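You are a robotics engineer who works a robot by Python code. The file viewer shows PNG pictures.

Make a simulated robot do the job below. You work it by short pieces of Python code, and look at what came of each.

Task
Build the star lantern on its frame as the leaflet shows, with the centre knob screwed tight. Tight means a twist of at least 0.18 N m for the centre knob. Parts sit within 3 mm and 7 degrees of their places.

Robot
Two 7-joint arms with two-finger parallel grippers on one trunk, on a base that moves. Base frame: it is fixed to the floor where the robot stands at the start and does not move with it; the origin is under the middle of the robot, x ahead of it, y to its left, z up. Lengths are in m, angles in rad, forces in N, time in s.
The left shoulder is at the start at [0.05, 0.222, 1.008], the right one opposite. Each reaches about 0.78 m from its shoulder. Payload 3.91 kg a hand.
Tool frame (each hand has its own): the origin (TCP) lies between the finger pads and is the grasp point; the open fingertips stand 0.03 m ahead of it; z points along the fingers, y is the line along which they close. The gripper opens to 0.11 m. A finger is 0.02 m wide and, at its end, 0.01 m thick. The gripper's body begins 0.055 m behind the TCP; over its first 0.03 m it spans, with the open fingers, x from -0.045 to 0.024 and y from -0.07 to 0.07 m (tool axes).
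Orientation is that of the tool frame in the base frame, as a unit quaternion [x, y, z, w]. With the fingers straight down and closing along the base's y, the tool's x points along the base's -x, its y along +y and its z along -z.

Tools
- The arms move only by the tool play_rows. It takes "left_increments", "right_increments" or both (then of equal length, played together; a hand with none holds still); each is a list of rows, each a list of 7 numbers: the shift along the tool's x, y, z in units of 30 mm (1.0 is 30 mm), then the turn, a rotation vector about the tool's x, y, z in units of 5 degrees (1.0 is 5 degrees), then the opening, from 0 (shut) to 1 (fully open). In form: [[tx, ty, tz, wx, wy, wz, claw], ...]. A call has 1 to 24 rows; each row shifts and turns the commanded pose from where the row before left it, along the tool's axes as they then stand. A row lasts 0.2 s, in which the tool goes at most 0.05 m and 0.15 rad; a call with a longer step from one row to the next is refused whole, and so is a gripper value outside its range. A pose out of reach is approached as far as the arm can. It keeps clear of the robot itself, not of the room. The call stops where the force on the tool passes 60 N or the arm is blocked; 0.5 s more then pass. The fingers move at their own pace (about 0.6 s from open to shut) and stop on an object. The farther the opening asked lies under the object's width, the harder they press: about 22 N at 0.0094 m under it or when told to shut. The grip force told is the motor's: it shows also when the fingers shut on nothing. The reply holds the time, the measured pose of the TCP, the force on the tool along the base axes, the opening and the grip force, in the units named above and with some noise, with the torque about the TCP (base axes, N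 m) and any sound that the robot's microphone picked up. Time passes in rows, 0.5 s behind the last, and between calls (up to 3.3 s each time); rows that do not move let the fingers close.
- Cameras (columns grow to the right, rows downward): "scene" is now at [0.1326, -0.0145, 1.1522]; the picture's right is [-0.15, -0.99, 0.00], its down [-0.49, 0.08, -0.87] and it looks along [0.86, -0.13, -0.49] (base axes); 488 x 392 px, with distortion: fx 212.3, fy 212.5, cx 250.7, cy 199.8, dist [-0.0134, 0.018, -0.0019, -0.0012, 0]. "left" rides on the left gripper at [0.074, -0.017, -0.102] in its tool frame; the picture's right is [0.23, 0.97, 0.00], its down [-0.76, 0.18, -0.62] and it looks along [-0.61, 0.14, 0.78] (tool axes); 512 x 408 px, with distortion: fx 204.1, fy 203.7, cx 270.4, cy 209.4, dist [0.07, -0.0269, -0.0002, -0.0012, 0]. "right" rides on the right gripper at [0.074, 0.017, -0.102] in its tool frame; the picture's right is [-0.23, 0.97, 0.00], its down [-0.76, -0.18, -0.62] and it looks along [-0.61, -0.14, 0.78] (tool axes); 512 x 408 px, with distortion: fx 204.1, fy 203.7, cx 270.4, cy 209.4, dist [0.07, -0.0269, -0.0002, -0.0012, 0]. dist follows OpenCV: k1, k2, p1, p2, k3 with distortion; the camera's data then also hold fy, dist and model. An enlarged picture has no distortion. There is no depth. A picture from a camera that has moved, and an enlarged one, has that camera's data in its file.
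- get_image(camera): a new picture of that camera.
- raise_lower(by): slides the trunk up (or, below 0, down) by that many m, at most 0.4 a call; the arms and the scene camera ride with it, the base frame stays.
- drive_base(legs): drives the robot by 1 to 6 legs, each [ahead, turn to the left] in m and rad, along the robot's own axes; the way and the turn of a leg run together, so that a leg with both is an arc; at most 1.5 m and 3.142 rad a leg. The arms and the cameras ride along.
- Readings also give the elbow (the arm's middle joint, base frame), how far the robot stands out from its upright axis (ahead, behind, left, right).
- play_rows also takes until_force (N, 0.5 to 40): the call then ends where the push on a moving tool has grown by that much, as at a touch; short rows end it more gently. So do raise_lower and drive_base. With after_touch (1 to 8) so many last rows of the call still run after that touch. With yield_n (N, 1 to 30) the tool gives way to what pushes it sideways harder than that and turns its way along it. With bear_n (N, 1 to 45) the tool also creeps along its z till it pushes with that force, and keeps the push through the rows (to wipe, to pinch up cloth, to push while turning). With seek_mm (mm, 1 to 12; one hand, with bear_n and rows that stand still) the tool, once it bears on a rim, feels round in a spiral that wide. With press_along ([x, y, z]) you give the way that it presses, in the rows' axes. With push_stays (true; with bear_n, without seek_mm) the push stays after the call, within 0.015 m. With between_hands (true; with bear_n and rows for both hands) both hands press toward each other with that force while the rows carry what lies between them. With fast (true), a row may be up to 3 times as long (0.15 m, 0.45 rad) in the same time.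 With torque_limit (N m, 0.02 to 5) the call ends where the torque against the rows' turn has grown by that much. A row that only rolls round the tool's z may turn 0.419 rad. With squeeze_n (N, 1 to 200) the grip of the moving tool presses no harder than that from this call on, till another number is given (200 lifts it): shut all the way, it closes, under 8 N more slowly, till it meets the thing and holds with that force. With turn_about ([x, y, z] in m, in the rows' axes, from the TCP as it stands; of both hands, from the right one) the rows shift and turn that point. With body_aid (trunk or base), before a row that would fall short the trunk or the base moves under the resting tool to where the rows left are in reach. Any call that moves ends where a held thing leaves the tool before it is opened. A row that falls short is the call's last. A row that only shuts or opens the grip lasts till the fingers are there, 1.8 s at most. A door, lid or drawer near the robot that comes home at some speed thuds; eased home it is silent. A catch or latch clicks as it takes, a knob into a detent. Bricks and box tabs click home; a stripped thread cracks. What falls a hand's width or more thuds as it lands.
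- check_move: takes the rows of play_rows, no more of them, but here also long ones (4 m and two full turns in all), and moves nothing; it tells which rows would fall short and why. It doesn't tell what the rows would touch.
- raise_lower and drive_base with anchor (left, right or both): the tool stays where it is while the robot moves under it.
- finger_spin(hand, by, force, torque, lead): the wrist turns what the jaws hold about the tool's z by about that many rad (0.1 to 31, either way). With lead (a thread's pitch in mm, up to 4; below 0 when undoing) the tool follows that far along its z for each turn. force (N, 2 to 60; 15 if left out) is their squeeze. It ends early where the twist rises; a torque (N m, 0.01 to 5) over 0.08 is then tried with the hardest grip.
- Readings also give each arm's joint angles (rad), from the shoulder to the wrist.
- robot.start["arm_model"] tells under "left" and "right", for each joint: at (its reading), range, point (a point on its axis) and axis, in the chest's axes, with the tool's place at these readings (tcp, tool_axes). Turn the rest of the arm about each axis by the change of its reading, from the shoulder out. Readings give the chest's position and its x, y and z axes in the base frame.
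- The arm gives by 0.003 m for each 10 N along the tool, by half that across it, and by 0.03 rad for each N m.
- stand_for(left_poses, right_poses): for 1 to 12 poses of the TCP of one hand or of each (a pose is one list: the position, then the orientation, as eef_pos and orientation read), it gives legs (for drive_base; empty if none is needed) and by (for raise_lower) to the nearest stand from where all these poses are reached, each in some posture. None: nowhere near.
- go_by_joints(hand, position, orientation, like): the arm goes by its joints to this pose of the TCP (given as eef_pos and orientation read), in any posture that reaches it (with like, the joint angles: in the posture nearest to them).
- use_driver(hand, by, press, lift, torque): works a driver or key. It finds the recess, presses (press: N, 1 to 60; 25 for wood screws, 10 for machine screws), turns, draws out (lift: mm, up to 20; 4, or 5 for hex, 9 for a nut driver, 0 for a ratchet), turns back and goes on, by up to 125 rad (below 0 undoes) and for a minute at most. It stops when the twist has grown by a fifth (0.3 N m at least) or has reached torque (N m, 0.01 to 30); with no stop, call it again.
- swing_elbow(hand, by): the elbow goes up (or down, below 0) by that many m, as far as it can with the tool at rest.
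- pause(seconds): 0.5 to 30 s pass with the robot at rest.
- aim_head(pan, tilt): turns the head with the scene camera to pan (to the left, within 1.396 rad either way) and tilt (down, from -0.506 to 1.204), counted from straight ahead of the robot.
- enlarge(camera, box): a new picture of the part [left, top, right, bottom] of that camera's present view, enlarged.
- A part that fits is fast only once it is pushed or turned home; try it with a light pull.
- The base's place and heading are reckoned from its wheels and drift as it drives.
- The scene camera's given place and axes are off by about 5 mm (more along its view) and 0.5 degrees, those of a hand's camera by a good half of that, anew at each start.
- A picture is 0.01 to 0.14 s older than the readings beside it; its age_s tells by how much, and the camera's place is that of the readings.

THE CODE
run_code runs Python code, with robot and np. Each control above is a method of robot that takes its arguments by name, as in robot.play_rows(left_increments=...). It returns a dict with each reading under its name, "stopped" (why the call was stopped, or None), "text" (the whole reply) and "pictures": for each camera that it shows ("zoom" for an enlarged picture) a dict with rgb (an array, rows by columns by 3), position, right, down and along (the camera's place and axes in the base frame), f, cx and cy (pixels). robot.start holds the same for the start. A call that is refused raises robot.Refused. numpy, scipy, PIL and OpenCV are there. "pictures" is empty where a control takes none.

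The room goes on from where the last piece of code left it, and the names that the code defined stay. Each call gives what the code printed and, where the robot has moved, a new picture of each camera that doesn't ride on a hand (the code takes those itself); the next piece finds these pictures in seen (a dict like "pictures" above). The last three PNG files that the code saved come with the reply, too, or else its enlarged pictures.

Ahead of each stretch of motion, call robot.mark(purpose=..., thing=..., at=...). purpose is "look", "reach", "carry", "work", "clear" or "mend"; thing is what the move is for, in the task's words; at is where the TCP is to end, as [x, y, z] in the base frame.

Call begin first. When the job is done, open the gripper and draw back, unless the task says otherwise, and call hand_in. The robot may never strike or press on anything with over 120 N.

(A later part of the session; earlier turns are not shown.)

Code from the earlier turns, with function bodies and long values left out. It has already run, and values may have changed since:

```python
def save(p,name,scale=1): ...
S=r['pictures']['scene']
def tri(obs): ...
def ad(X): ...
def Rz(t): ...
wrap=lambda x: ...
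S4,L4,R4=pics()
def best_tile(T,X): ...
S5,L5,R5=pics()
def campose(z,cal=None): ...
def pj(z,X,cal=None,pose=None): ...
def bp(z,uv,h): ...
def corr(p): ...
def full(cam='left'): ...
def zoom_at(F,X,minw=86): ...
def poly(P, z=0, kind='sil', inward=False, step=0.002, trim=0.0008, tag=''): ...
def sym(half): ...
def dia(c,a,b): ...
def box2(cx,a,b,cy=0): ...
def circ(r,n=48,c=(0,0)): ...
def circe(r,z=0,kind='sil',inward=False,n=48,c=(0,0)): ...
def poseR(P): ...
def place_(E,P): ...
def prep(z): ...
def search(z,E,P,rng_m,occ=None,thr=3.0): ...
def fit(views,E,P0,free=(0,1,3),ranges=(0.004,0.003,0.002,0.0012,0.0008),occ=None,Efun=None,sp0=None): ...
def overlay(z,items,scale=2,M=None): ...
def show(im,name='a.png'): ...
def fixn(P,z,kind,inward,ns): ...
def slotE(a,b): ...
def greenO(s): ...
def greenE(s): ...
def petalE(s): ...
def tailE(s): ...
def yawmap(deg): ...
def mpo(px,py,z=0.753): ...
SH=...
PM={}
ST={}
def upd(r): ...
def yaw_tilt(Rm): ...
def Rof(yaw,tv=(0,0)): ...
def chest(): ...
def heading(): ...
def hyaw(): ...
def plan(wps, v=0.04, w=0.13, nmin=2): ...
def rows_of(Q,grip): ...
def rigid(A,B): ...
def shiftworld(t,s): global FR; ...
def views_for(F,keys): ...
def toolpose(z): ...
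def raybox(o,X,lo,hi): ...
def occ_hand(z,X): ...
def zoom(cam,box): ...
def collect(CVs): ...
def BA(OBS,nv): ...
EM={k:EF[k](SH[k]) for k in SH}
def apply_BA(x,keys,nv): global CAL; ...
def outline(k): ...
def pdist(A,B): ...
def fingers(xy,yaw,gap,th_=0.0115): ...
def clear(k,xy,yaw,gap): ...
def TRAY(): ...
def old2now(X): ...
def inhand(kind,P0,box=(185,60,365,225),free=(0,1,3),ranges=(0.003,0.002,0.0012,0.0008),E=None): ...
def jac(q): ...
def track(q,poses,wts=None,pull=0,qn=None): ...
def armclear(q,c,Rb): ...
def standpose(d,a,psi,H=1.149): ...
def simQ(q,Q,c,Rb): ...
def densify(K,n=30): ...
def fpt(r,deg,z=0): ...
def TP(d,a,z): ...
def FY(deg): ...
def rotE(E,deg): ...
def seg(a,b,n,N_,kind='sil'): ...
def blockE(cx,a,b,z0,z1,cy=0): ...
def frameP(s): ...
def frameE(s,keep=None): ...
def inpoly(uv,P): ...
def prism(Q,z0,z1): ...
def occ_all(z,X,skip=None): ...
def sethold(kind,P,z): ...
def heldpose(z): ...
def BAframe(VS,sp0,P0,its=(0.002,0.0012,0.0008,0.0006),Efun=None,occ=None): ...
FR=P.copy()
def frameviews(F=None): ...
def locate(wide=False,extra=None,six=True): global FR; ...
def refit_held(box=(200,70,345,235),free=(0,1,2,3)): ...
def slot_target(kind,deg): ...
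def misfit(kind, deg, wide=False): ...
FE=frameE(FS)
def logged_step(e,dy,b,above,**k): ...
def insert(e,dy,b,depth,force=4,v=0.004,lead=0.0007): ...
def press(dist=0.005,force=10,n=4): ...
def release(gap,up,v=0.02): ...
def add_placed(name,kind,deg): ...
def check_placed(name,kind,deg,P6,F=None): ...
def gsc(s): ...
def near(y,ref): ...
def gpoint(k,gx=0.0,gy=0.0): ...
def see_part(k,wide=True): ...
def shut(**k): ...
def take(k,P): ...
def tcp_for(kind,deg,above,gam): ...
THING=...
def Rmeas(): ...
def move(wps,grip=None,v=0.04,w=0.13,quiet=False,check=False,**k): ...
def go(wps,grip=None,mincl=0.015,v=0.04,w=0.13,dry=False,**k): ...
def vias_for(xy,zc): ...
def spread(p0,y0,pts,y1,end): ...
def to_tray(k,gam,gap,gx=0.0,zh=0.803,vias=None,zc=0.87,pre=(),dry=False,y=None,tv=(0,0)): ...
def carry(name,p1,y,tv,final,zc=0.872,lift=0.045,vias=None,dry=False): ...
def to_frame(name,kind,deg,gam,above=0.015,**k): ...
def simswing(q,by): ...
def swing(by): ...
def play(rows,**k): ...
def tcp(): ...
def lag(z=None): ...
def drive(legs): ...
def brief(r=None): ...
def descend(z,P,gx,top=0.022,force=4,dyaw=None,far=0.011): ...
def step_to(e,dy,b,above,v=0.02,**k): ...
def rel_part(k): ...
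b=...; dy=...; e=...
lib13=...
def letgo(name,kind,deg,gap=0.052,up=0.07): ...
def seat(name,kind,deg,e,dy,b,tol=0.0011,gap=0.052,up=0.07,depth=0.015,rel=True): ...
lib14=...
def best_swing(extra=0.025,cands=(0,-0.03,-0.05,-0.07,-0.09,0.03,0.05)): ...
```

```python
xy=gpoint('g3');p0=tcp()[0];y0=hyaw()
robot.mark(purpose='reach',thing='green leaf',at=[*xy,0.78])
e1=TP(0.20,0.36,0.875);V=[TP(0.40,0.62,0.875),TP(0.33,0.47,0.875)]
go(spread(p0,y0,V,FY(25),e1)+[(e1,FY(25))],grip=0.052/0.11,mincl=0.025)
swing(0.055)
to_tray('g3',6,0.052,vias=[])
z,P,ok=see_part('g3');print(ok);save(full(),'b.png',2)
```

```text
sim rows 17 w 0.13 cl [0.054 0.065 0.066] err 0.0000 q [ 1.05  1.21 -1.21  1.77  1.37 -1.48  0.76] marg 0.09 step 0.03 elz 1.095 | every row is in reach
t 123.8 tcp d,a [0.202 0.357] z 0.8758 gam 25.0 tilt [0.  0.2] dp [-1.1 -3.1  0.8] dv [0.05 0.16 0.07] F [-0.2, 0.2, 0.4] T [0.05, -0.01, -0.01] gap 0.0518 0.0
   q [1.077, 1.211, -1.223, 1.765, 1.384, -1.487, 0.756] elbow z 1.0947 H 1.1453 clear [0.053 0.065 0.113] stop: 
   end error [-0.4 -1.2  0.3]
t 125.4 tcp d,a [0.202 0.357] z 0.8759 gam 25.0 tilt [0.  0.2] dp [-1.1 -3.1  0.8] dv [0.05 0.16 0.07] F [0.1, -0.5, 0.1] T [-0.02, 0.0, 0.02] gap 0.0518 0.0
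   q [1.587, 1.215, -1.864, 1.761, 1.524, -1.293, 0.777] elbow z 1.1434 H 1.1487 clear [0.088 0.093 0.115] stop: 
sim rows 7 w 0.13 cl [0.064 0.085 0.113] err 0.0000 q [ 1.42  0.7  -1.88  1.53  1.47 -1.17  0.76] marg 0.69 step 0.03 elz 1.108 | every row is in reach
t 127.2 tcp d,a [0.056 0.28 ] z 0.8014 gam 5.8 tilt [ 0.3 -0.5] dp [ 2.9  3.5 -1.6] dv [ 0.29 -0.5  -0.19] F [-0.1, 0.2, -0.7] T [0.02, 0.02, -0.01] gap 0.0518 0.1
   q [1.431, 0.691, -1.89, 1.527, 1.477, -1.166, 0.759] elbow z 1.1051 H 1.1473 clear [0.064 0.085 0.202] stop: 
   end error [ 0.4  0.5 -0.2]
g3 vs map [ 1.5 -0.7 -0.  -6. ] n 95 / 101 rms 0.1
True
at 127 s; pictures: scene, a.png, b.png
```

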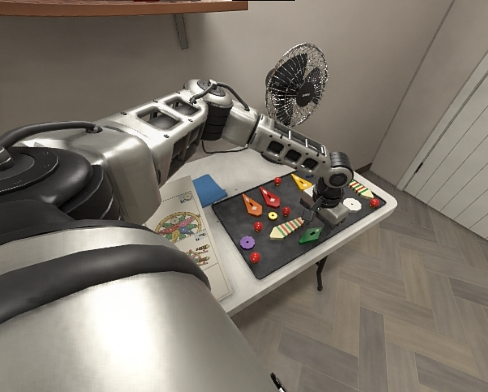

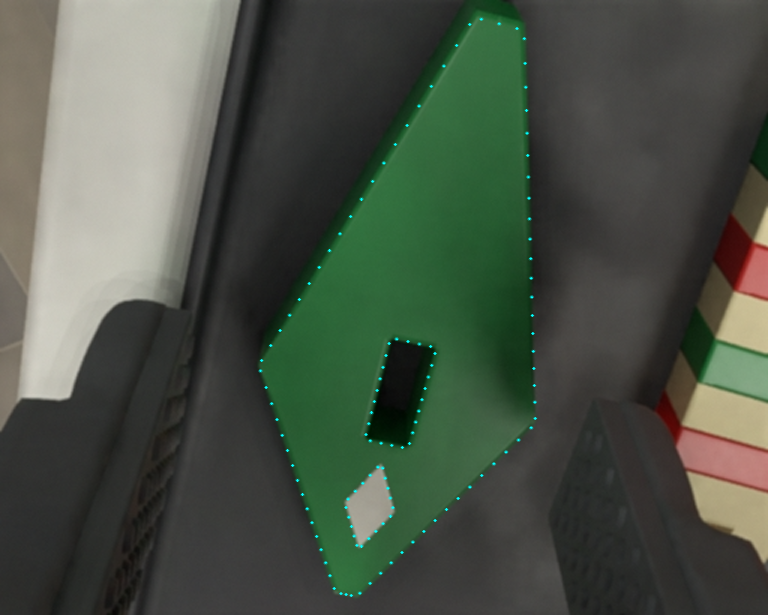

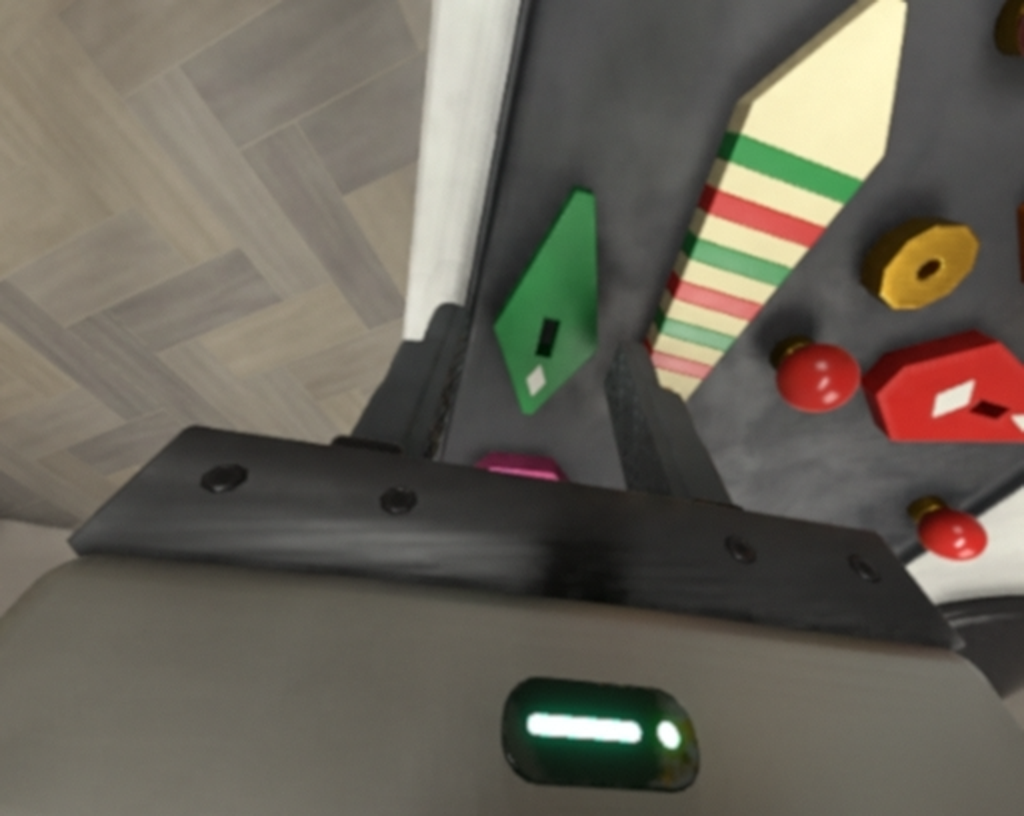

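```python
print(ST['left_eef_pos'],toolpose(z)[0],toolpose(full())[0],ST['pc'])
z,P,ok=see_part('g3')
r=descend(z,P,0.0,top=0.0238)
z,P,o,ok=rel_part('g3')
```

```text
[0.7878, -0.0587, 0.8014] [ 0.7851 -0.0601  0.7992] [ 0.7851 -0.0601  0.7992] [ 0.7853 -0.0617  0.8028]
g3 vs map [ 1.5 -0.7 -0.  -6. ] n 95 / 101 rms 0.1
descend [  1.9  -1.4 -20.7] lag [ 1.2  2.3 -2.4] yaw -0.1
t 128.6 tcp d,a [0.057 0.278] z 0.7807 gam 5.7 tilt [ 0.  -0.4] dp [-0.7  1.7 -1.4] dv [-0.04 -0.29  0.04] F [0.2, -0.8, 0.2] T [-0.02, -0.01, -0.01] gap 0.0518 0.0
   q [1.389, 0.677, -1.895, 1.491, 1.456, -1.131, 0.749] elbow z 1.096 H 1.1473 clear [0.057 0.077 0.197] stop: 
g3 vs map [ 1.8 -2.   0.3 -6.4] n 96 / 101 rms 0.09
in tool [-0.7  1.3 23.5] yaw -0.1
at 129 s; pictures: scene, a.png
```

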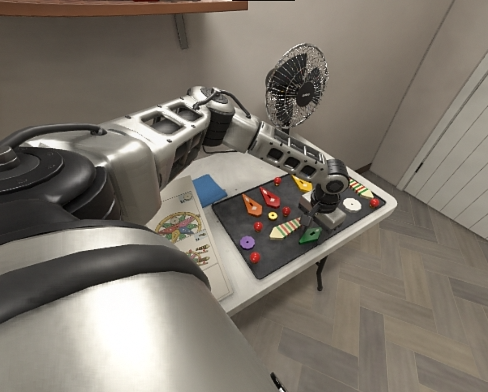

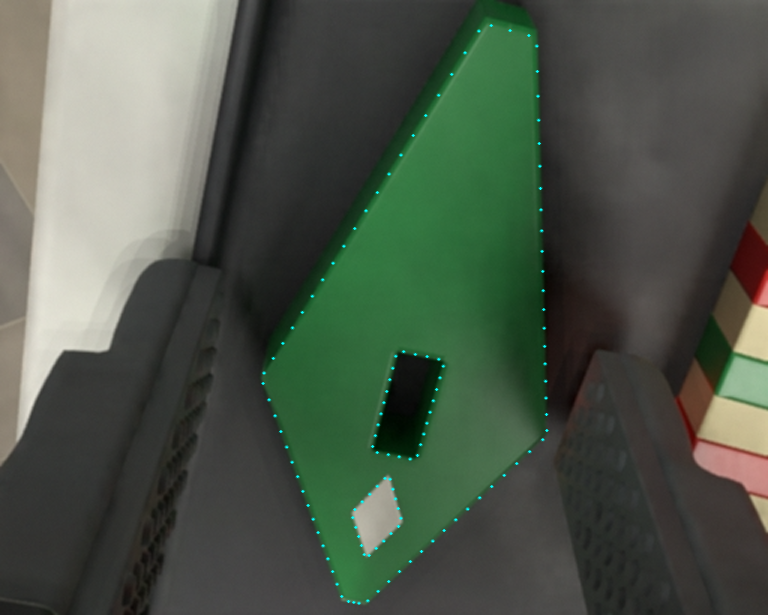

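```python
def lag(z=None):
    m=np.array(ST['left_eef_pos']) if z is None else 0.3*np.array(ST['left_eef_pos'])+0.7*toolpose(z)[0]
    return m-ST['pc']
shut();take('g3',P)
if abs(ST['left_finger_gap']-0.0411)<0.002:
    to_frame('green leaf','green',0,0)
    e,dy,b=misfit('green',0,wide=True)
    ok=seat('green leaf','green',0,e,dy,b)
```

```text
gap 0.0406 grip 22.7 F [1.0, 0.4, -0.5]
in hand [-0.51 -0.48 23.48] yaw -0.8 93 0.082
sim rows 23 w 0.13 cl [0.057 0.063 0.109] err 0.0000 q [ 1.65  2.33 -2.06  1.42  1.58 -1.14 -1.09] marg 0.22 step 0.04 elz 1.124 | every row is in reach
t 134.7 tcp d,a [0.425 0.815] z 0.8089 gam 0.9 tilt [ 0.1 -0.2] dp [-1.1  0.4 -3.7] dv [-0.04  0.04  0.1 ] F [0.3, 0.2, 0.0] T [-0.01, 0.01, 0.01] gap 0.0406 22.2
   q [1.63, 2.321, -2.068, 1.429, 1.588, -1.117, -1.082] elbow z 1.126 H 1.146 clear [0.067 0.065 0.148] stop: 
   end error [-0.5  0.2 -1.5]
held [-0.62 -0.52 23.78] chg [-0.11 -0.04  0.3 ] n 97 rms 0.068
frame moved [ 3.   0.5 -0.6] yaw -0.01 tilt [-0.04 -0.01] n 352 / 398 rms 0.133
to go (slot axes, mm) [ -3.7    1.6  -10.13] yaw -0.03 part tilt [-0.08 -0.08]
held [-0.7  -0.48 23.86] chg [-0.08  0.04  0.08] n 97 rms 0.08
frame moved [-0.6 -0.1 -0.1] yaw -0.11 tilt [ 0.1  -0.01] n 287 / 336 rms 0.118
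to go (slot axes, mm) [ 0.44 -0.3  -0.7 ] yaw 0.01 part tilt [ 0.14 -0.05]
t 137.3 tcp d,a [0.428 0.818] z 0.7869 gam 1.0 tilt [ 0.1 -0.2] dp [ 0.3 -0.2  0. ] dv [-0.03  0.03  0.08] F [-0.5, -0.6, 0.8] T [0.02, -0.04, -0.01] gap 0.0406 21.9
   q [1.682, 2.3, -2.149, 1.37, 1.587, -1.073, -1.107] elbow z 1.1166 H 1.1459 clear [0.057 0.056 0.148] stop: stopped in row 5 (left hand): the force on the tool changed by as much as w
held [-0.76 -0.45 23.78] chg [-0.06  0.03 -0.08] n 85 rms 0.074
frame moved [-0.2  0.7  0.9] yaw 0.05 tilt [-0.06  0.07] n 266 / 299 rms 0.118
to go (slot axes, mm) [ 0.08  0.07 11.78] yaw 0.06 part tilt [-0.04 -0.06]
t 139.0 tcp d,a [0.427 0.819] z 0.8545 gam 0.9 tilt [ 0.1 -0.2] dp [ 0.8  1.4 -2.4] dv [-0.02  0.02  0.07] F [-0.8, -0.3, 0.5] T [-0.02, 0.01, 0.01] gap 0.0516 0.1
   q [1.529, 2.363, -1.913, 1.484, 1.63, -1.204, -1.089] elbow z 1.1491 H 1.1459 clear [0.09  0.087 0.155] stop: 
frame moved [-1.   0.4  0.5] yaw -0.06 tilt [-0. -0.] n 370 / 422 rms 0.141
green0 off (mm) [-0.25  0.09  0.85] yaw 0.06 93 0.081
at 139 s; pictures: scene, a.png, b.png
```

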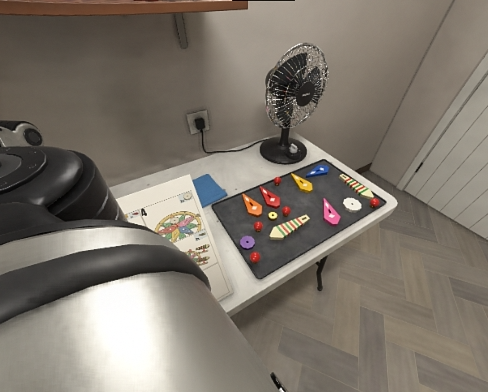

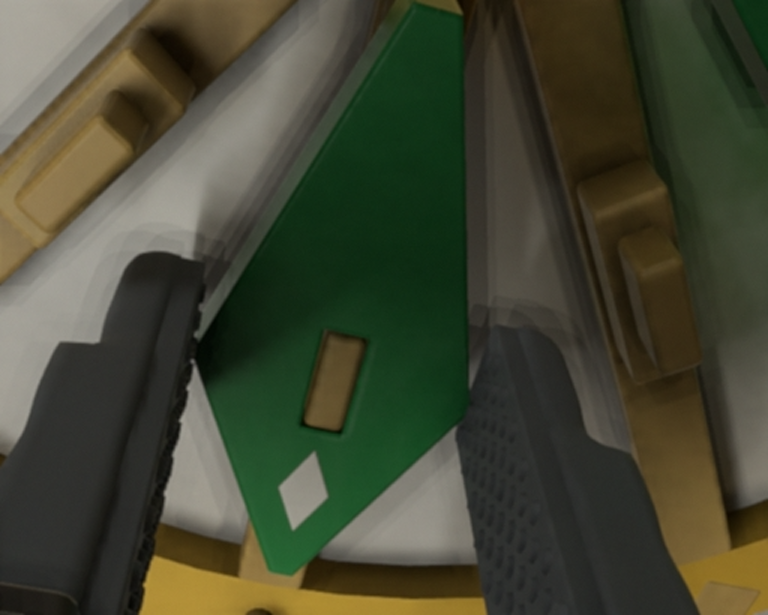

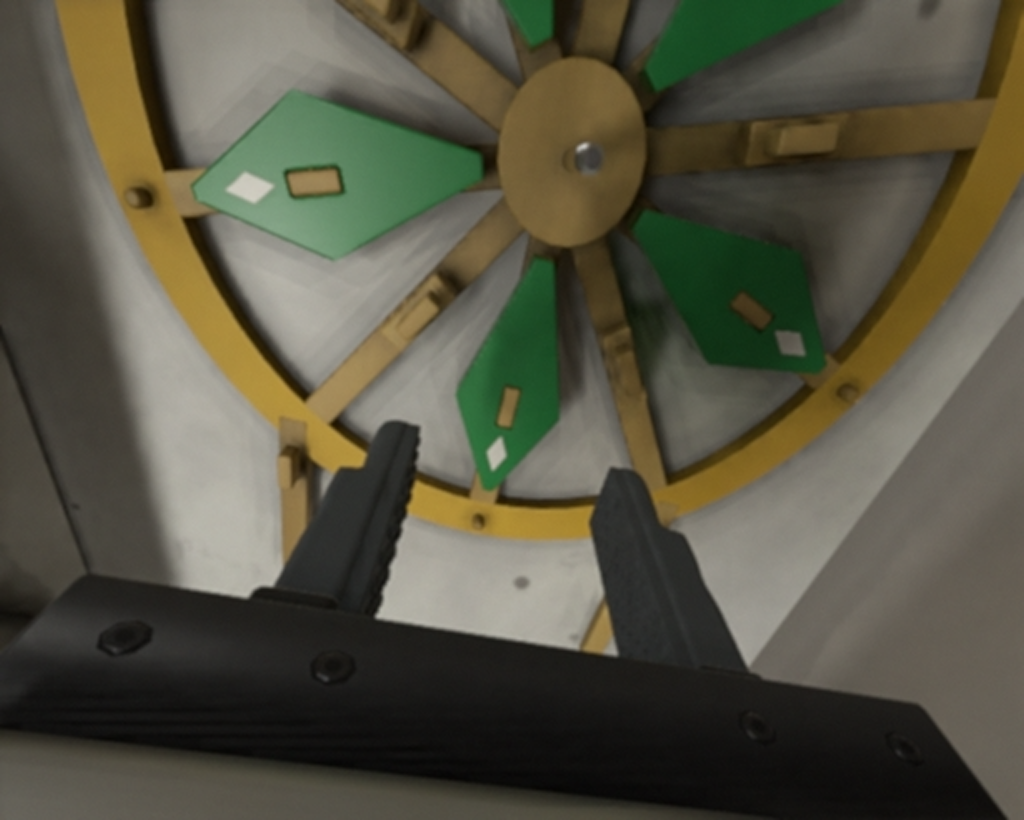

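```python
lib15=r'''
def carry(name,p1,y,tv,final,zc=0.876,lift=0.045,vias=None,dry=False,zv=0.853):
    p=tcp()[0];y0=hyaw();tv0=yaw_tilt(tcp()[1])[1];V=vias_for(p,zc)[::-1] if vias is None else vias;zv=max(zv,p1[2]+0.014)
    u=(V[-1] if V else p)[:2]-p1[:2];u*=min(0.03/np.linalg.norm(u),0.3);top=np.r_[p1[:2]+u,max(zc-0.003,zv+0.015)]
    w=([(p+[0,0,lift],y0,tv0)] if lift else [])+[(a,b,(np.array(tv0)+tv)/2) for a,b in spread(p,y0,V,y,top)]+[(top,y,tv),(np.r_[p1[:2],zv],y,tv),(p1,y,tv)]
    if not dry: robot.mark(purpose='carry',thing=name,at=[float(x) for x in final])
    go(w,dry=dry)
def step_to(e,dy,b,above,v=0.02,**k):
    p,Rt=tcp();y,tv=yaw_tilt(Rt);z=ST['last'][0];pt=toolpose(z)[0]
    d=e+[0,0,above]+Rz(dy)@(pt-b)-(pt-b)
    if np.linalg.norm(d)>0.007: d=d+0.3*lag(z)
    return move([(p+d,hyaw()+dy,tv)],v=v,**k)
'''
open('/tmp/lib15.py','w').write(lib15);exec(lib15)
for k in ('orange','pink','blue','yellow','red'): print(k,ad(PM[k])[::-1],np.degrees(wrap(PM[k][3]-FR[3])).round(1),clear(k,gpoint(k,-0.004),PM[k][3],0.056))
Sn=seen['scene']
X,e_=tri([(S5,611/2.5,256/2.5),(L5,942/2,502/2)]);print('fan cap',ad(old2now(X)*0+X[:2])[::-1],X[2],e_)
X,e_=tri([(S4,706/2.5,296/2.5),]+[(S,890/2.5,312/2.5)]);print('fan cap (rough)',ad(old2now(X))[::-1],X[2],e_)
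save(zoom('scene',[250,35,350,175]),'b.png',2)
to_tray('orange',92,0.056,gx=-0.004)
z,P,ok=see_part('orange');print(ok)
```

```text
orange [0.252 0.368] 92.0 {'orange': 5.0, 'red': 9.5}
pink [0.093 0.169] 64.9 {'pink': 5.0}
blue [0.269 0.051] -179.4 {'blue': 5.0, 'lip': 3.8}
yellow [0.251 0.151] 91.9 {'yellow': 5.0, 'blue': 12.3}
red [0.252 0.296] 91.9 {'orange': 9.5, 'red': 5.0}
fan cap [0.4   0.066] 0.9991815893761659 [array([-0.4, -0.8]), array([-1.9, -0.9])]
fan cap (rough) [0.411 0.064] 1.0050455774571434 [array([ 1.9, -5.9]), array([-3.4,  4.4])]
sim rows 16 w 0.13 cl [0.071 0.071 0.067] err 0.0000 q [ 1.4   1.21 -1.87  1.58  1.5  -1.12  1.79] marg 0.20 step 0.07 elz 1.120 | every row is in reach
t 142.7 tcp d,a [0.247 0.37 ] z 0.8036 gam 91.9 tilt [0.  0.3] dp [1.1 2.7 0.6] dv [ 0.01  0.26 -0.26] F [0.2, 0.3, 1.0] T [-0.02, 0.02, -0.05] gap 0.0556 0.0
   q [1.417, 1.22, -1.883, 1.595, 1.503, -1.114, 1.784] elbow z 1.1232 H 1.1461 clear [0.072 0.071 0.121] stop: 
   end error [0.4 1.1 0.2]
orange vs map [-1.  -1.   1.4 -0.6] n 144 / 144 rms 0.051
True
at 143 s; pictures: scene, b.png, a.png
```

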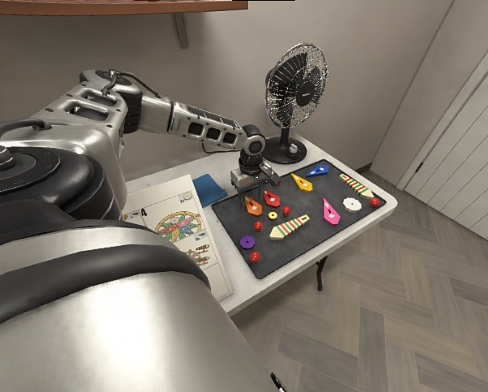

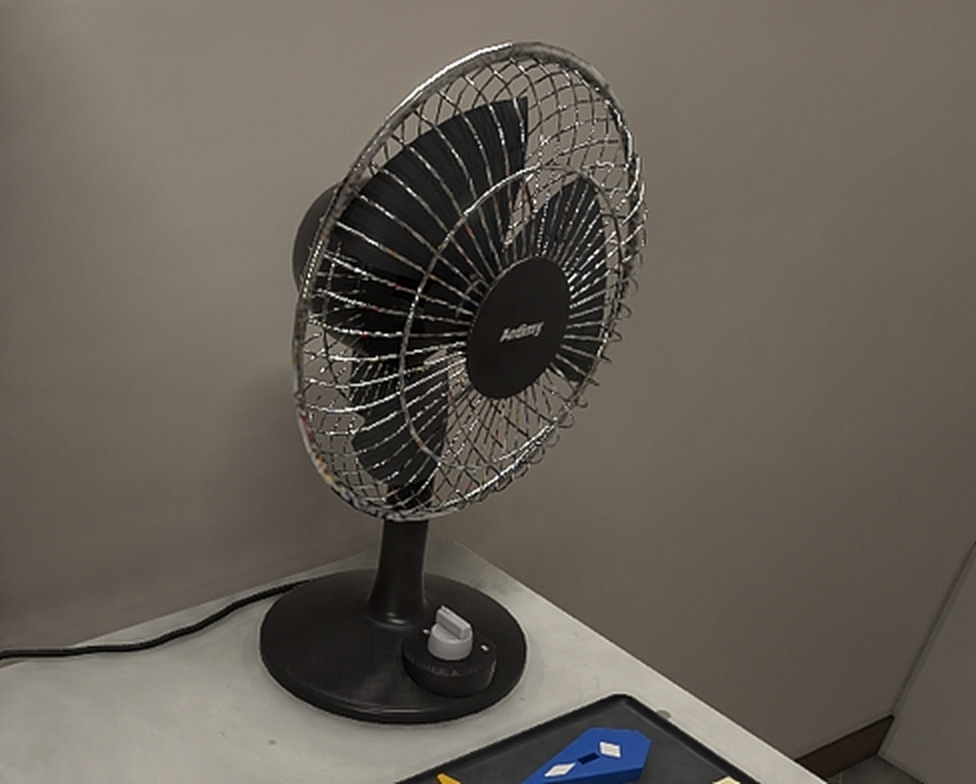

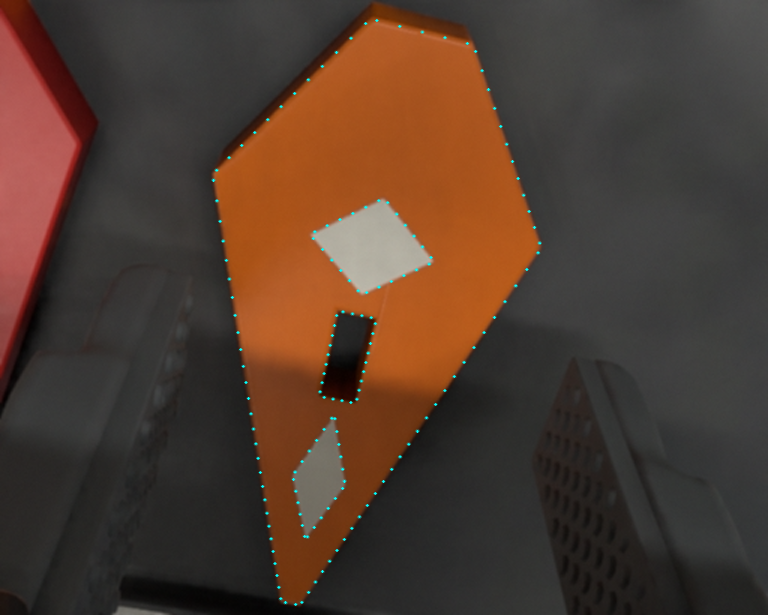

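```python
SH['petal']=SH['petal']*1.005;EM['petal']=petalE(SH['petal']);SH['tail']=SH['tail']*1.005;EM['tail']=tailE(SH['tail'])
z,P,ok=see_part('orange')
r=descend(z,P,-0.004,top=0.0218)
z,P,o,ok=rel_part('orange')
if not r['stopped'] and abs(o[1])<0.003 and 0.0195<o[2]<0.024:
    shut();take('orange',P)
    robot.mark(purpose='carry',thing='orange petal',at=[float(x) for x in fpt(0.06,108,0.797)])
    p=tcp()[0];move([(p+[0,0,0.05],hyaw(),yaw_tilt(tcp()[1])[1])],v=0.03)
    z,P=refit_held(free=(0,1,2,3,4,5));print(np.degrees(P[4:]));show(overlay(z,[(EM['petal'],P)],1.5),'a.png')
```

```text
orange vs map [-0.7 -1.3  0.6 -0.6] n 144 / 144 rms 0.047
descend [ -1.5  -2.6 -24.7] lag [0.7 1.2 0.4] yaw 0.4
t 144.1 tcp d,a [0.248 0.367] z 0.7797 gam 92.3 tilt [0.  0.3] dp [0.3 1.2 1.2] dv [ 0.    0.22 -0.1 ] F [-0.3, 0.0, -0.1] T [-0.02, 0.0, -0.02] gap 0.0556 0.1
   q [1.358, 1.175, -1.887, 1.527, 1.503, -1.052, 1.777] elbow z 1.1096 H 1.1462 clear [0.066 0.065 0.125] stop: 
orange vs map [-0.4 -0.1 -1.  -0.3] n 136 / 136 rms 0.04
in tool [-3.9  0.5 22. ] yaw -0.1
gap 0.0452 grip 22.0 F [-0.4, 0.1, -0.1]
in hand [-3.99 -0.36 21.8 ] yaw 0.2 133 0.047
t 146.1 tcp d,a [0.248 0.367] z 0.8274 gam 92.3 tilt [0.  0.3] dp [-0.1  0.4 -1.5] dv [ 0.    0.16 -0.07] F [0.2, -0.6, 0.1] T [-0.01, 0.01, 0.01] gap 0.0451 22.6
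   q [1.442, 1.241, -1.833, 1.616, 1.51, -1.185, 1.785] elbow z 1.1281 H 1.1461 clear [0.075 0.079 0.126] stop: 
held [-3.96 -0.38 21.81] chg [ 0.03 -0.02  0.01] n 132 rms 0.059
[-0.0231  0.497 ]
at 146 s; pictures: scene, b.png, a.png
```

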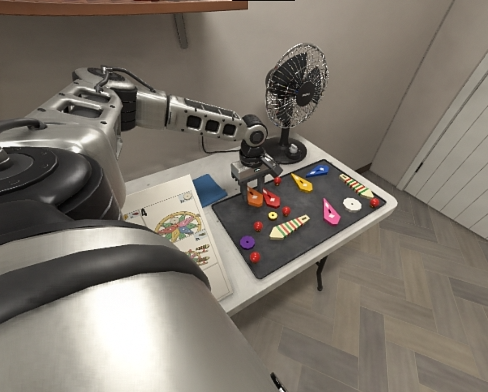

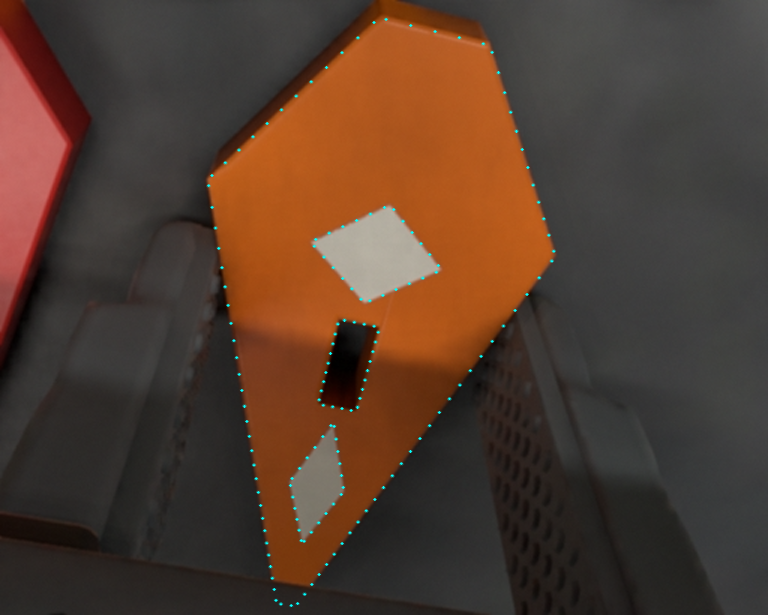

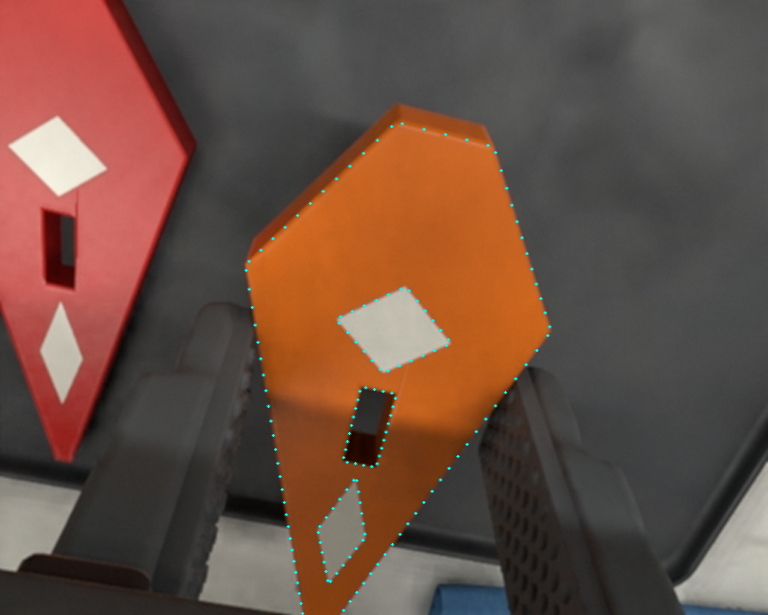

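```python
to_frame('orange petal','petal',108,108,above=0.011,lift=0)
e,dy,b=misfit('petal',108,wide=True)
show(overlay(zoom('left',[60,0,480,235]),[(FE,ST['last'][2])],2.2),'b.png')
```

```text
sim rows 18 w 0.13 cl [0.049 0.059 0.087] err 0.0000 q [ 1.77  2.22 -2.08  0.83  1.71 -1.23  0.29] marg 0.28 step 0.05 elz 1.103 | every row is in reach
t 150.2 tcp d,a [0.485 0.912] z 0.8252 gam 107.7 tilt [ 0.3 -0.5] dp [0.1 0.6 5. ] dv [ 0.16 -0.2  -0.21] F [-0.2, -0.5, -0.5] T [0.0, 0.0, 0.03] gap 0.0451 22.2
   q [1.761, 2.229, -2.054, 0.864, 1.693, -1.243, 0.307] elbow z 1.1064 H 1.1455 clear [0.05  0.06  0.194] stop: 
   end error [0.1 0.3 2. ]
held [-4.04 -0.39 21.87] chg [-0.08 -0.01  0.06] n 132 rms 0.108
frame moved [-0.9 -2.5 -0.4] yaw 0.04 tilt [-0.04 -0.09] n 324 / 360 rms 0.113
to go (slot axes, mm) [  1.27  -1.9  -15.13] yaw 0.28 part tilt [ 0.05 -0.19]
at 150 s; pictures: scene, b.png
```

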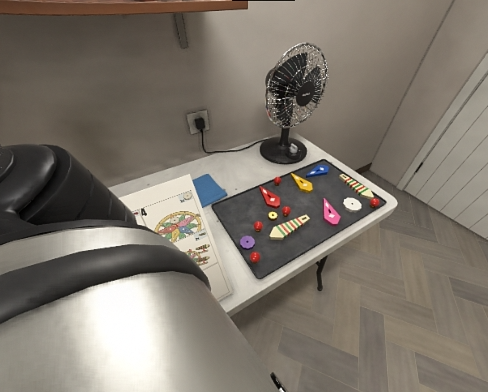

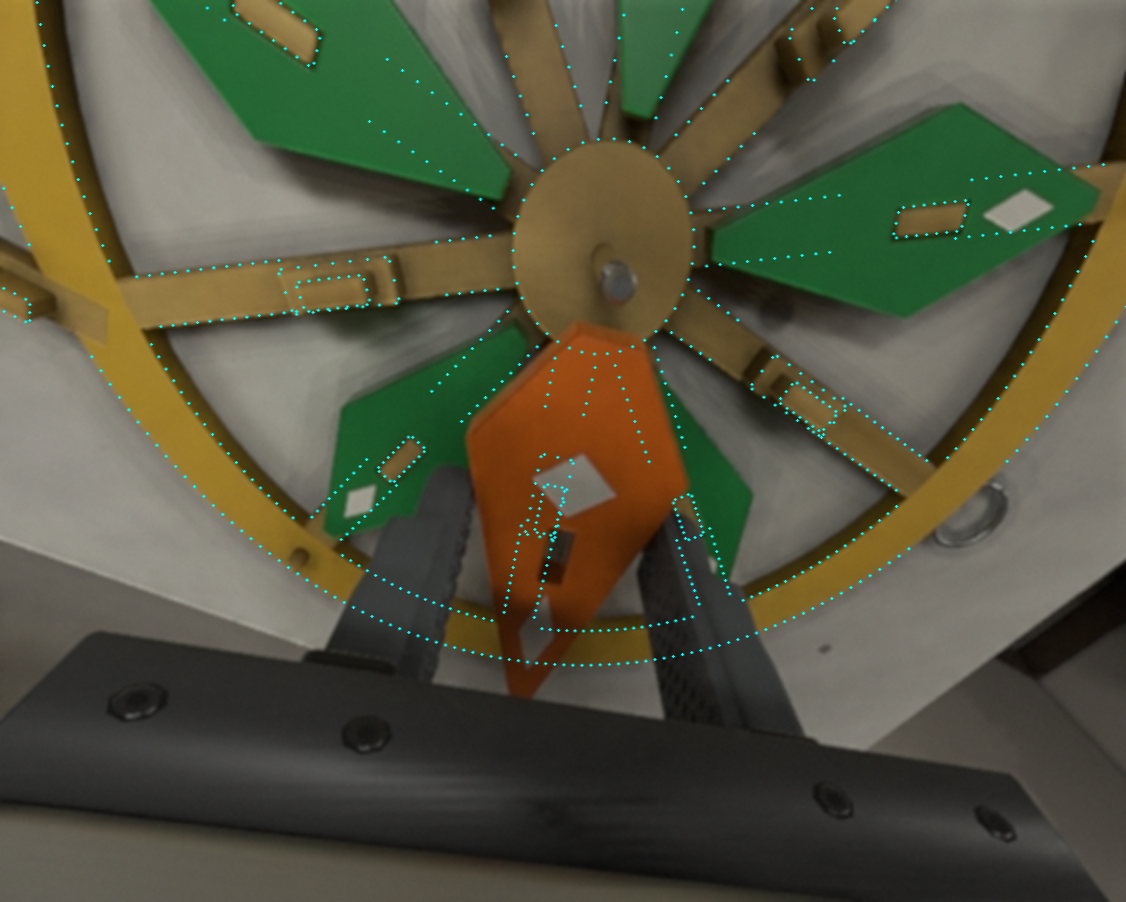

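```python
ok=seat('orange petal','petal',108,e,dy,b,gap=0.055,up=0.06)
```

```text
held [-3.97 -0.41 21.75] chg [ 0.07 -0.01 -0.12] n 132 rms 0.097
frame moved [-1.3 -0.3 -0.3] yaw 0.10 tilt [-0.14 -0.02] n 334 / 363 rms 0.086
to go (slot axes, mm) [-0.26  0.25 -1.5 ] yaw -0.25 part tilt [-0.01 -0.  ]
t 152.8 tcp d,a [0.489 0.909] z 0.7975 gam 107.6 tilt [ 0.3 -0.2] dp [ 0.9 -1.5  0. ] dv [ 0.09  0.07 -0.08] F [-0.2, -0.1, 1.1] T [-0.02, 0.03, -0.01] gap 0.0452 21.5
   q [1.885, 2.19, -2.161, 0.754, 1.682, -1.213, 0.262] elbow z 1.0866 H 1.1457 clear [0.034 0.044 0.194] stop: stopped in row 5 (left hand): the force on the tool changed by as much as w
held [-4.01 -0.42 21.81] chg [-0.04 -0.01  0.07] n 132 rms 0.099
frame moved [ 2.7  0.2 -0.1] yaw -0.32 tilt [-0.1   0.04] n 324 / 356 rms 0.1
to go (slot axes, mm) [-0.46 -0.17 12.11] yaw 0.01 part tilt [ 0.04 -0.02]
t 154.6 tcp d,a [0.489 0.91 ] z 0.8559 gam 108.0 tilt [ 0.2 -0.3] dp [ 1.4 -1.8 -1.6] dv [ 0.04 -0.05 -0.07] F [0.4, -0.2, -0.7] T [0.0, 0.01, -0.01] gap 0.055 0.2
   q [1.682, 2.229, -1.948, 0.881, 1.696, -1.304, 0.314] elbow z 1.1193 H 1.1458 clear [0.064 0.074 0.202] stop: 
frame moved [-0.7 -0.6  0.6] yaw 0.02 tilt [-0.01  0.01] n 357 / 391 rms 0.116
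petal108 off (mm) [ 0.55  0.46 -0.14] yaw -0.01 143 0.083
at 155 s; pictures: scene, a.png, b.png
```

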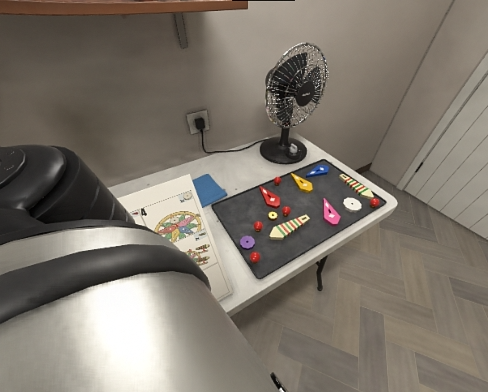

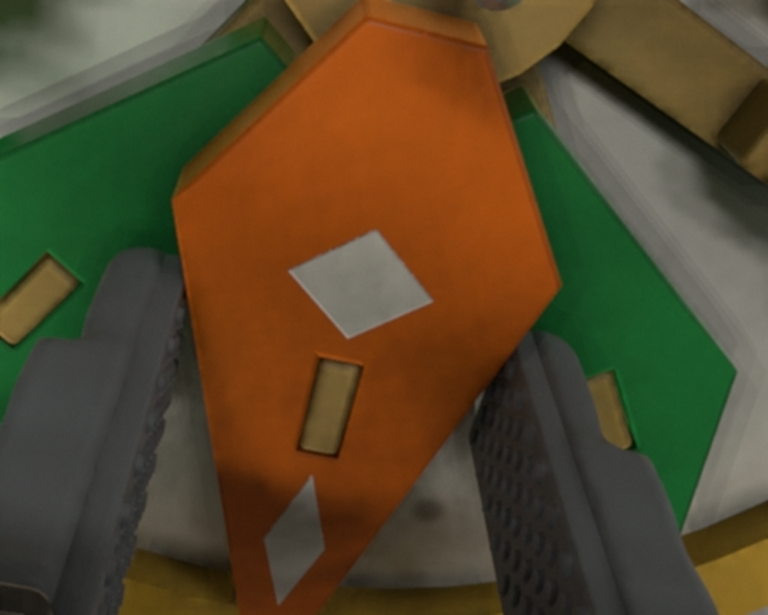

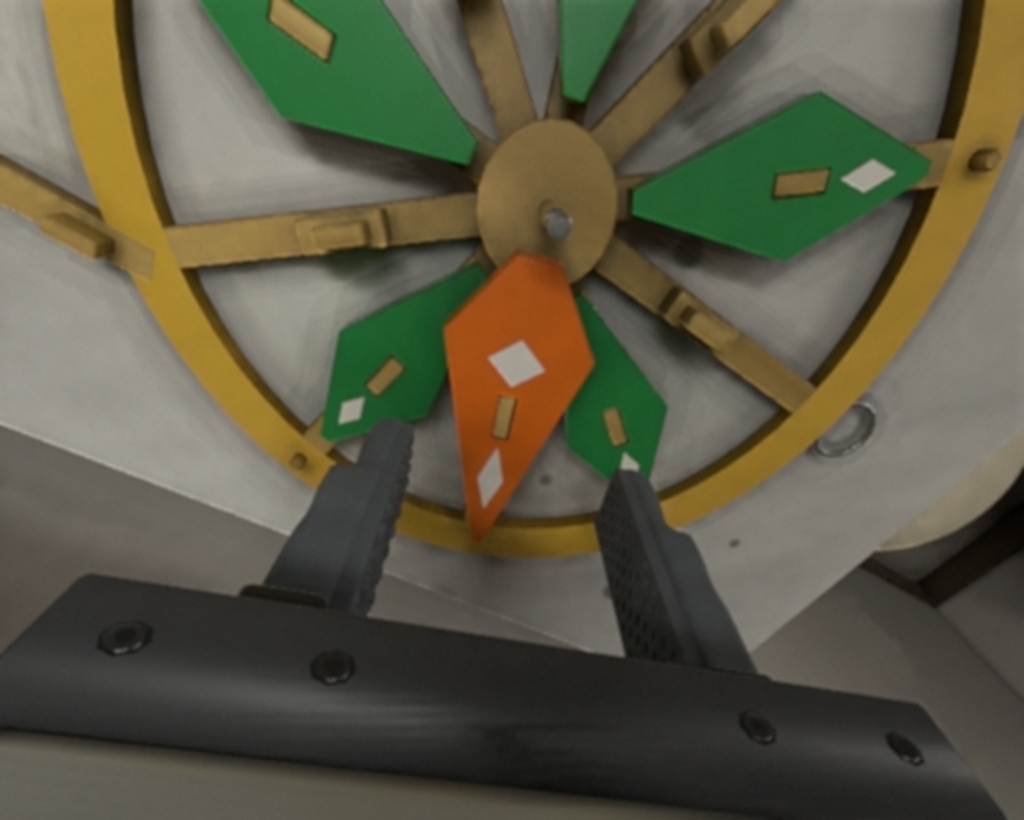

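```python
lib16=r'''
def end_clear(extra=0.025):
    Qd=ST['Qd'];Qd=np.r_[Qd,[Qd[-1]-[0,0,extra*t,0,0,0] for t in (0.5,1)]];s=simQ(np.array(ST['left_joint angles']),Qd,*chest());print('   with descent',s['cl'].round(3),'err %.4f'%s['err'],'q4 %.2f'%s['q'][3]);return s
def fetch(k,gam,gap,gx=0.0,zh=0.803,y=None,tv=(0,0),need=0.03):
    to_tray(k,gam,gap,gx,zh,dry=True,y=y,tv=tv);s=end_clear()
    if s['err']>0.003: raise Exception('out of reach')
    if s['cl'][:2].min()>=need: to_tray(k,gam,gap,gx,zh,y=y,tv=tv)
    else:
        xy=gpoint(k,gx);p0=tcp()[0];y0=hyaw();y1=ST['Qd'][-1][3];a,d=ad(xy)
        e1=TP(max(d,0.17),min(a+0.06,0.39),0.875);V=[TP(0.40,0.60,0.875),TP(0.32,0.46,0.875)];ym=y1+0.12*(y0-y1)
        robot.mark(purpose='reach',thing=THING[k],at=[*map(float,xy),0.78])
        go(spread(p0,y0,V,ym,e1)+[(e1,ym)],grip=gap/0.11,mincl=0.025);swing(0.05);to_tray(k,gam,gap,gx,zh,vias=[],y=y1,tv=tv)
def grab(k,z,P,gx,top=0.0218,w=0.045):
    r=descend(z,P,gx,top=top);z,P,o,ok=rel_part(k)
    if r['stopped'] or not ok or abs(o[1])>0.003 or not top-0.0023<o[2]<top+0.0025: print('CHECK');return False
    shut();take(k,P);return abs(ST['left_finger_gap']-w)<0.003
'''
open('/tmp/lib16.py','w').write(lib16);exec(lib16)
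fetch('pink',65,0.057,gx=-0.004)
z,P,ok=see_part('pink');print(ok)
```

```text
sim rows 24 w 0.13 cl [0.065 0.075 0.074] err 0.0000 q [ 1.38  0.39 -1.8   0.81  1.65 -1.23  1.34] marg 0.32 step 0.07 elz 1.087 | every row is in reach
   with descent [0.065 0.075 0.074] err 0.0000 q4 0.73
sim rows 24 w 0.13 cl [0.065 0.075 0.074] err 0.0000 q [ 1.38  0.39 -1.8   0.81  1.65 -1.23  1.34] marg 0.32 step 0.07 elz 1.087 | every row is in reach
t 159.9 tcp d,a [0.087 0.171] z 0.8026 gam 65.0 tilt [0.2 0.2] dp [-1.8  1.8 -0.4] dv [ 0.15  0.17 -0.14] F [-0.3, -0.9, -0.1] T [-0.01, -0.01, 0.03] gap 0.0575 0.0
   q [1.367, 0.389, -1.772, 0.81, 1.627, -1.237, 1.346] elbow z 1.0836 H 1.1449 clear [0.085 0.11  0.314] stop: 
   end error [-0.7  0.7 -0.2]
pink vs map [ 1.7 -0.7 -0.5  2.1] n 140 / 144 rms 0.117
True
at 160 s; pictures: scene, a.png
```

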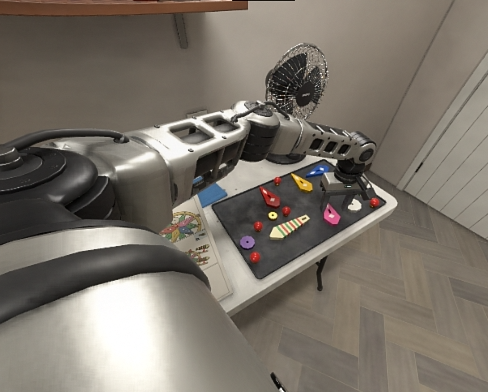

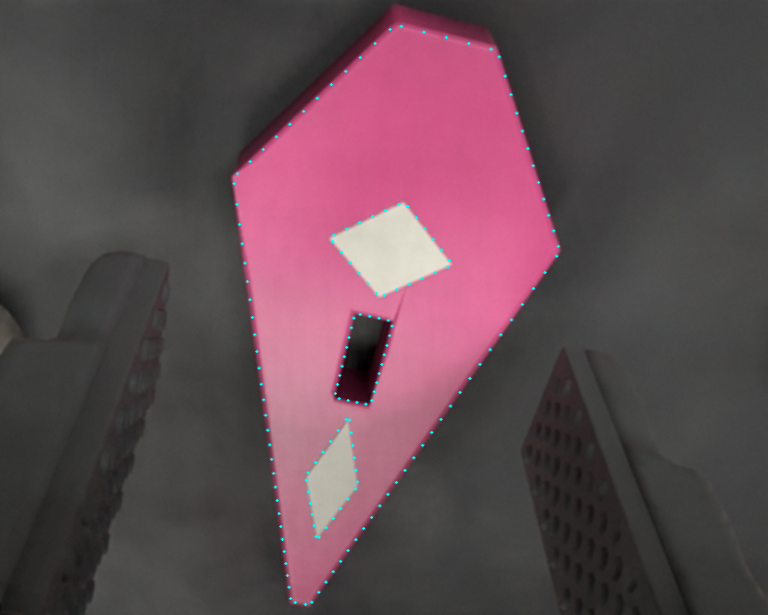

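```python
if grab('pink',z,P,-0.004):
    to_frame('pink petal','petal',36,36,above=0.011)
    e,dy,b=misfit('petal',36,wide=True)
    ok=seat('pink petal','petal',36,e,dy,b,gap=0.055,up=0.06)
```

```text
descend [  2.5  -1.7 -24.9] lag [-0.7  1.  -0.6] yaw 0.3
t 161.3 tcp d,a [0.093 0.172] z 0.7746 gam 65.3 tilt [-0.   0.2] dp [ 0.4 -1.3 -3.3] dv [-0.03  0.14  0.16] F [-0.5, -0.1, -0.2] T [-0.01, -0.03, -0.03] gap 0.0575 0.0
   q [1.309, 0.351, -1.759, 0.714, 1.62, -1.201, 1.302] elbow z 1.0684 H 1.1449 clear [0.082 0.107 0.314] stop: 
pink vs map [ 1.  -1.2  0.7  2.9] n 130 / 135 rms 0.109
in tool [-2.2 -0.1 19.3] yaw -0.3
CHECK
at 161 s; pictures: scene, a.png
```

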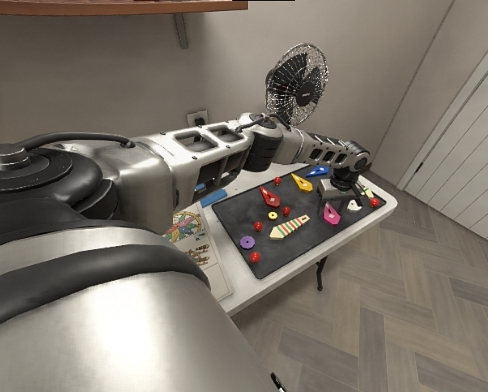

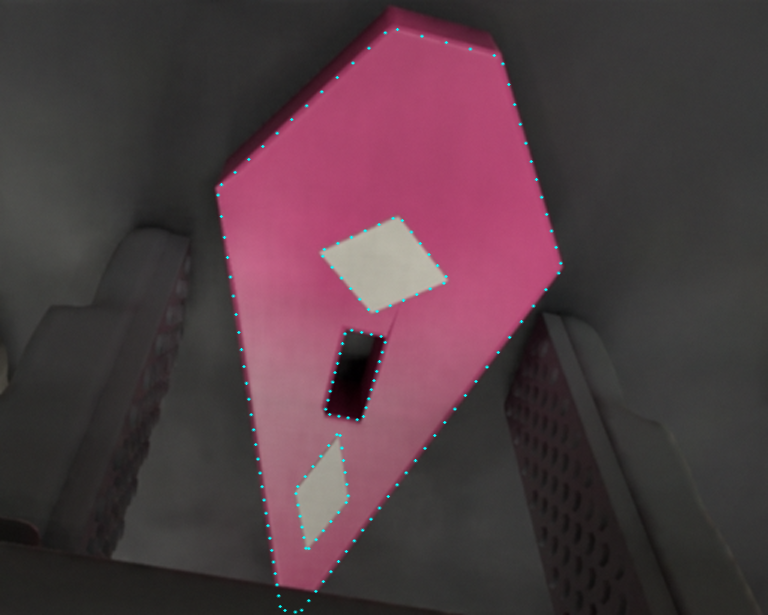

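```python
def grab(k,z,P,gx,top=0.0222,w=0.045):
    r=descend(z,P,gx,top=top);z,P,o,ok=rel_part(k)
    if r['stopped'] or not ok or abs(o[1])>0.004 or not top-0.004<o[2]<top+0.004: print('CHECK');return False
    if abs(o[2]-top)>0.0018: play([[0,o[1]/0.03,(o[2]-top)/0.03,0,0,0,ST['grip']],[0,0,0,0,0,0,0.0]]);ST['grip']=0.0
    else: shut()
    take(k,P);print(ST['left_finger_gap']);return abs(ST['left_finger_gap']-w)<0.003
play([[0,0,-0.002/0.03,0,0,0,ST['grip']],[0,0,0,0,0,0,0.0]]);ST['grip']=0.0;take('pink',P);print(ST['left_finger_gap'])
if abs(ST['left_finger_gap']-0.045)<0.003:
    to_frame('pink petal','petal',36,36,above=0.011)
    e,dy,b=misfit('petal',36,wide=True)
    ok=seat('pink petal','petal',36,e,dy,b,gap=0.054,up=0.06)
```

```text
in hand [-2.59 -0.46 20.66] yaw -0.4 112 0.136
0.0442
sim rows 23 w 0.13 cl [0.058 0.066 0.061] err 0.0000 q [ 1.69  2.25 -2.05  1.17  1.65 -1.19 -0.66] marg 0.28 step 0.07 elz 1.114 | every row is in reach
t 167.5 tcp d,a [0.467 0.84 ] z 0.8202 gam 36.4 tilt [-0.1 -0.3] dp [-0.7 -2.5  1.3] dv [-0.13 -0.42  0.11] F [0.1, 0.1, -0.1] T [-0.02, 0.05, 0.0] gap 0.0442 21.7
   q [1.702, 2.253, -2.032, 1.175, 1.628, -1.208, -0.653] elbow z 1.1106 H 1.1429 clear [0.055 0.064 0.186] stop: 
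   end error [-0.3 -1.   0.5]
held [-2.32 -0.64 20.22] chg [ 0.26 -0.19 -0.44] n 129 rms 0.085
frame moved [1.2 1.6 0.2] yaw 0.03 tilt [-0.05  0.06] n 233 / 257 rms 0.08
to go (slot axes, mm) [ -4.22   0.36 -12.47] yaw 0.07 part tilt [-0.02 -0.4 ]
held [-2.37 -0.61 20.26] chg [-0.05  0.03  0.05] n 129 rms 0.079
frame moved [ 0.1 -0.9 -0.5] yaw -0.08 tilt [0.02 0.08] n 232 / 244 rms 0.083
to go (slot axes, mm) [ 1.54 -0.39 -1.18] yaw 0.06 part tilt [-0.03 -0.36]
held [-2.37 -0.62 20.27] chg [ 0.   -0.01  0.  ] n 130 rms 0.084
frame moved [0.2 1.4 0.8] yaw 0.20 tilt [ 0.   -0.04] n 222 / 245 rms 0.08
to go (slot axes, mm) [-0.32  0.06 -3.15] yaw 0.08 part tilt [-0.  -0.5]
t 171.0 tcp d,a [0.464 0.844] z 0.795 gam 36.4 tilt [ 0.2 -0.3] dp [-0.2  0.5  0. ] dv [ 0.13 -0.24 -0.12] F [-0.1, -0.9, -0.4] T [0.02, 0.02, -0.05] gap 0.0442 22.6
   q [1.766, 2.243, -2.121, 1.127, 1.625, -1.161, -0.674] elbow z 1.0994 H 1.1428 clear [0.044 0.053 0.181] stop: stopped in row 5 (left hand): the force on the tool changed by as much as w
held [-2.24 -0.64 20.07] chg [ 0.13 -0.02 -0.2 ] n 131 rms 0.068
frame moved [-0.4 -1.9 -1.1] yaw -0.19 tilt [-0.04  0.06] n 196 / 202 rms 0.093
to go (slot axes, mm) [-0.67  0.22 12.12] yaw 0.03 part tilt [-0.03 -0.41]
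t 172.7 tcp d,a [0.467 0.844] z 0.8539 gam 36.6 tilt [-0.1  0.1] dp [ 1.2 -1.8 -1.1] dv [-0.15  0.18 -0.1 ] F [-0.4, 0.4, 0.7] T [0.03, 0.01, -0.01] gap 0.054 0.0
   q [1.621, 2.278, -1.913, 1.213, 1.651, -1.278, -0.654] elbow z 1.126 H 1.1428 clear [0.07  0.078 0.19 ] stop: 
frame moved [ 0.3 -0.3  0.7] yaw 0.04 tilt [-0.1   0.05] n 254 / 282 rms 0.086
petal36 off (mm) [ 0.89 -0.1  -0.48] yaw -0.05 143 0.08
at 173 s; pictures: scene, a.png, b.png
```

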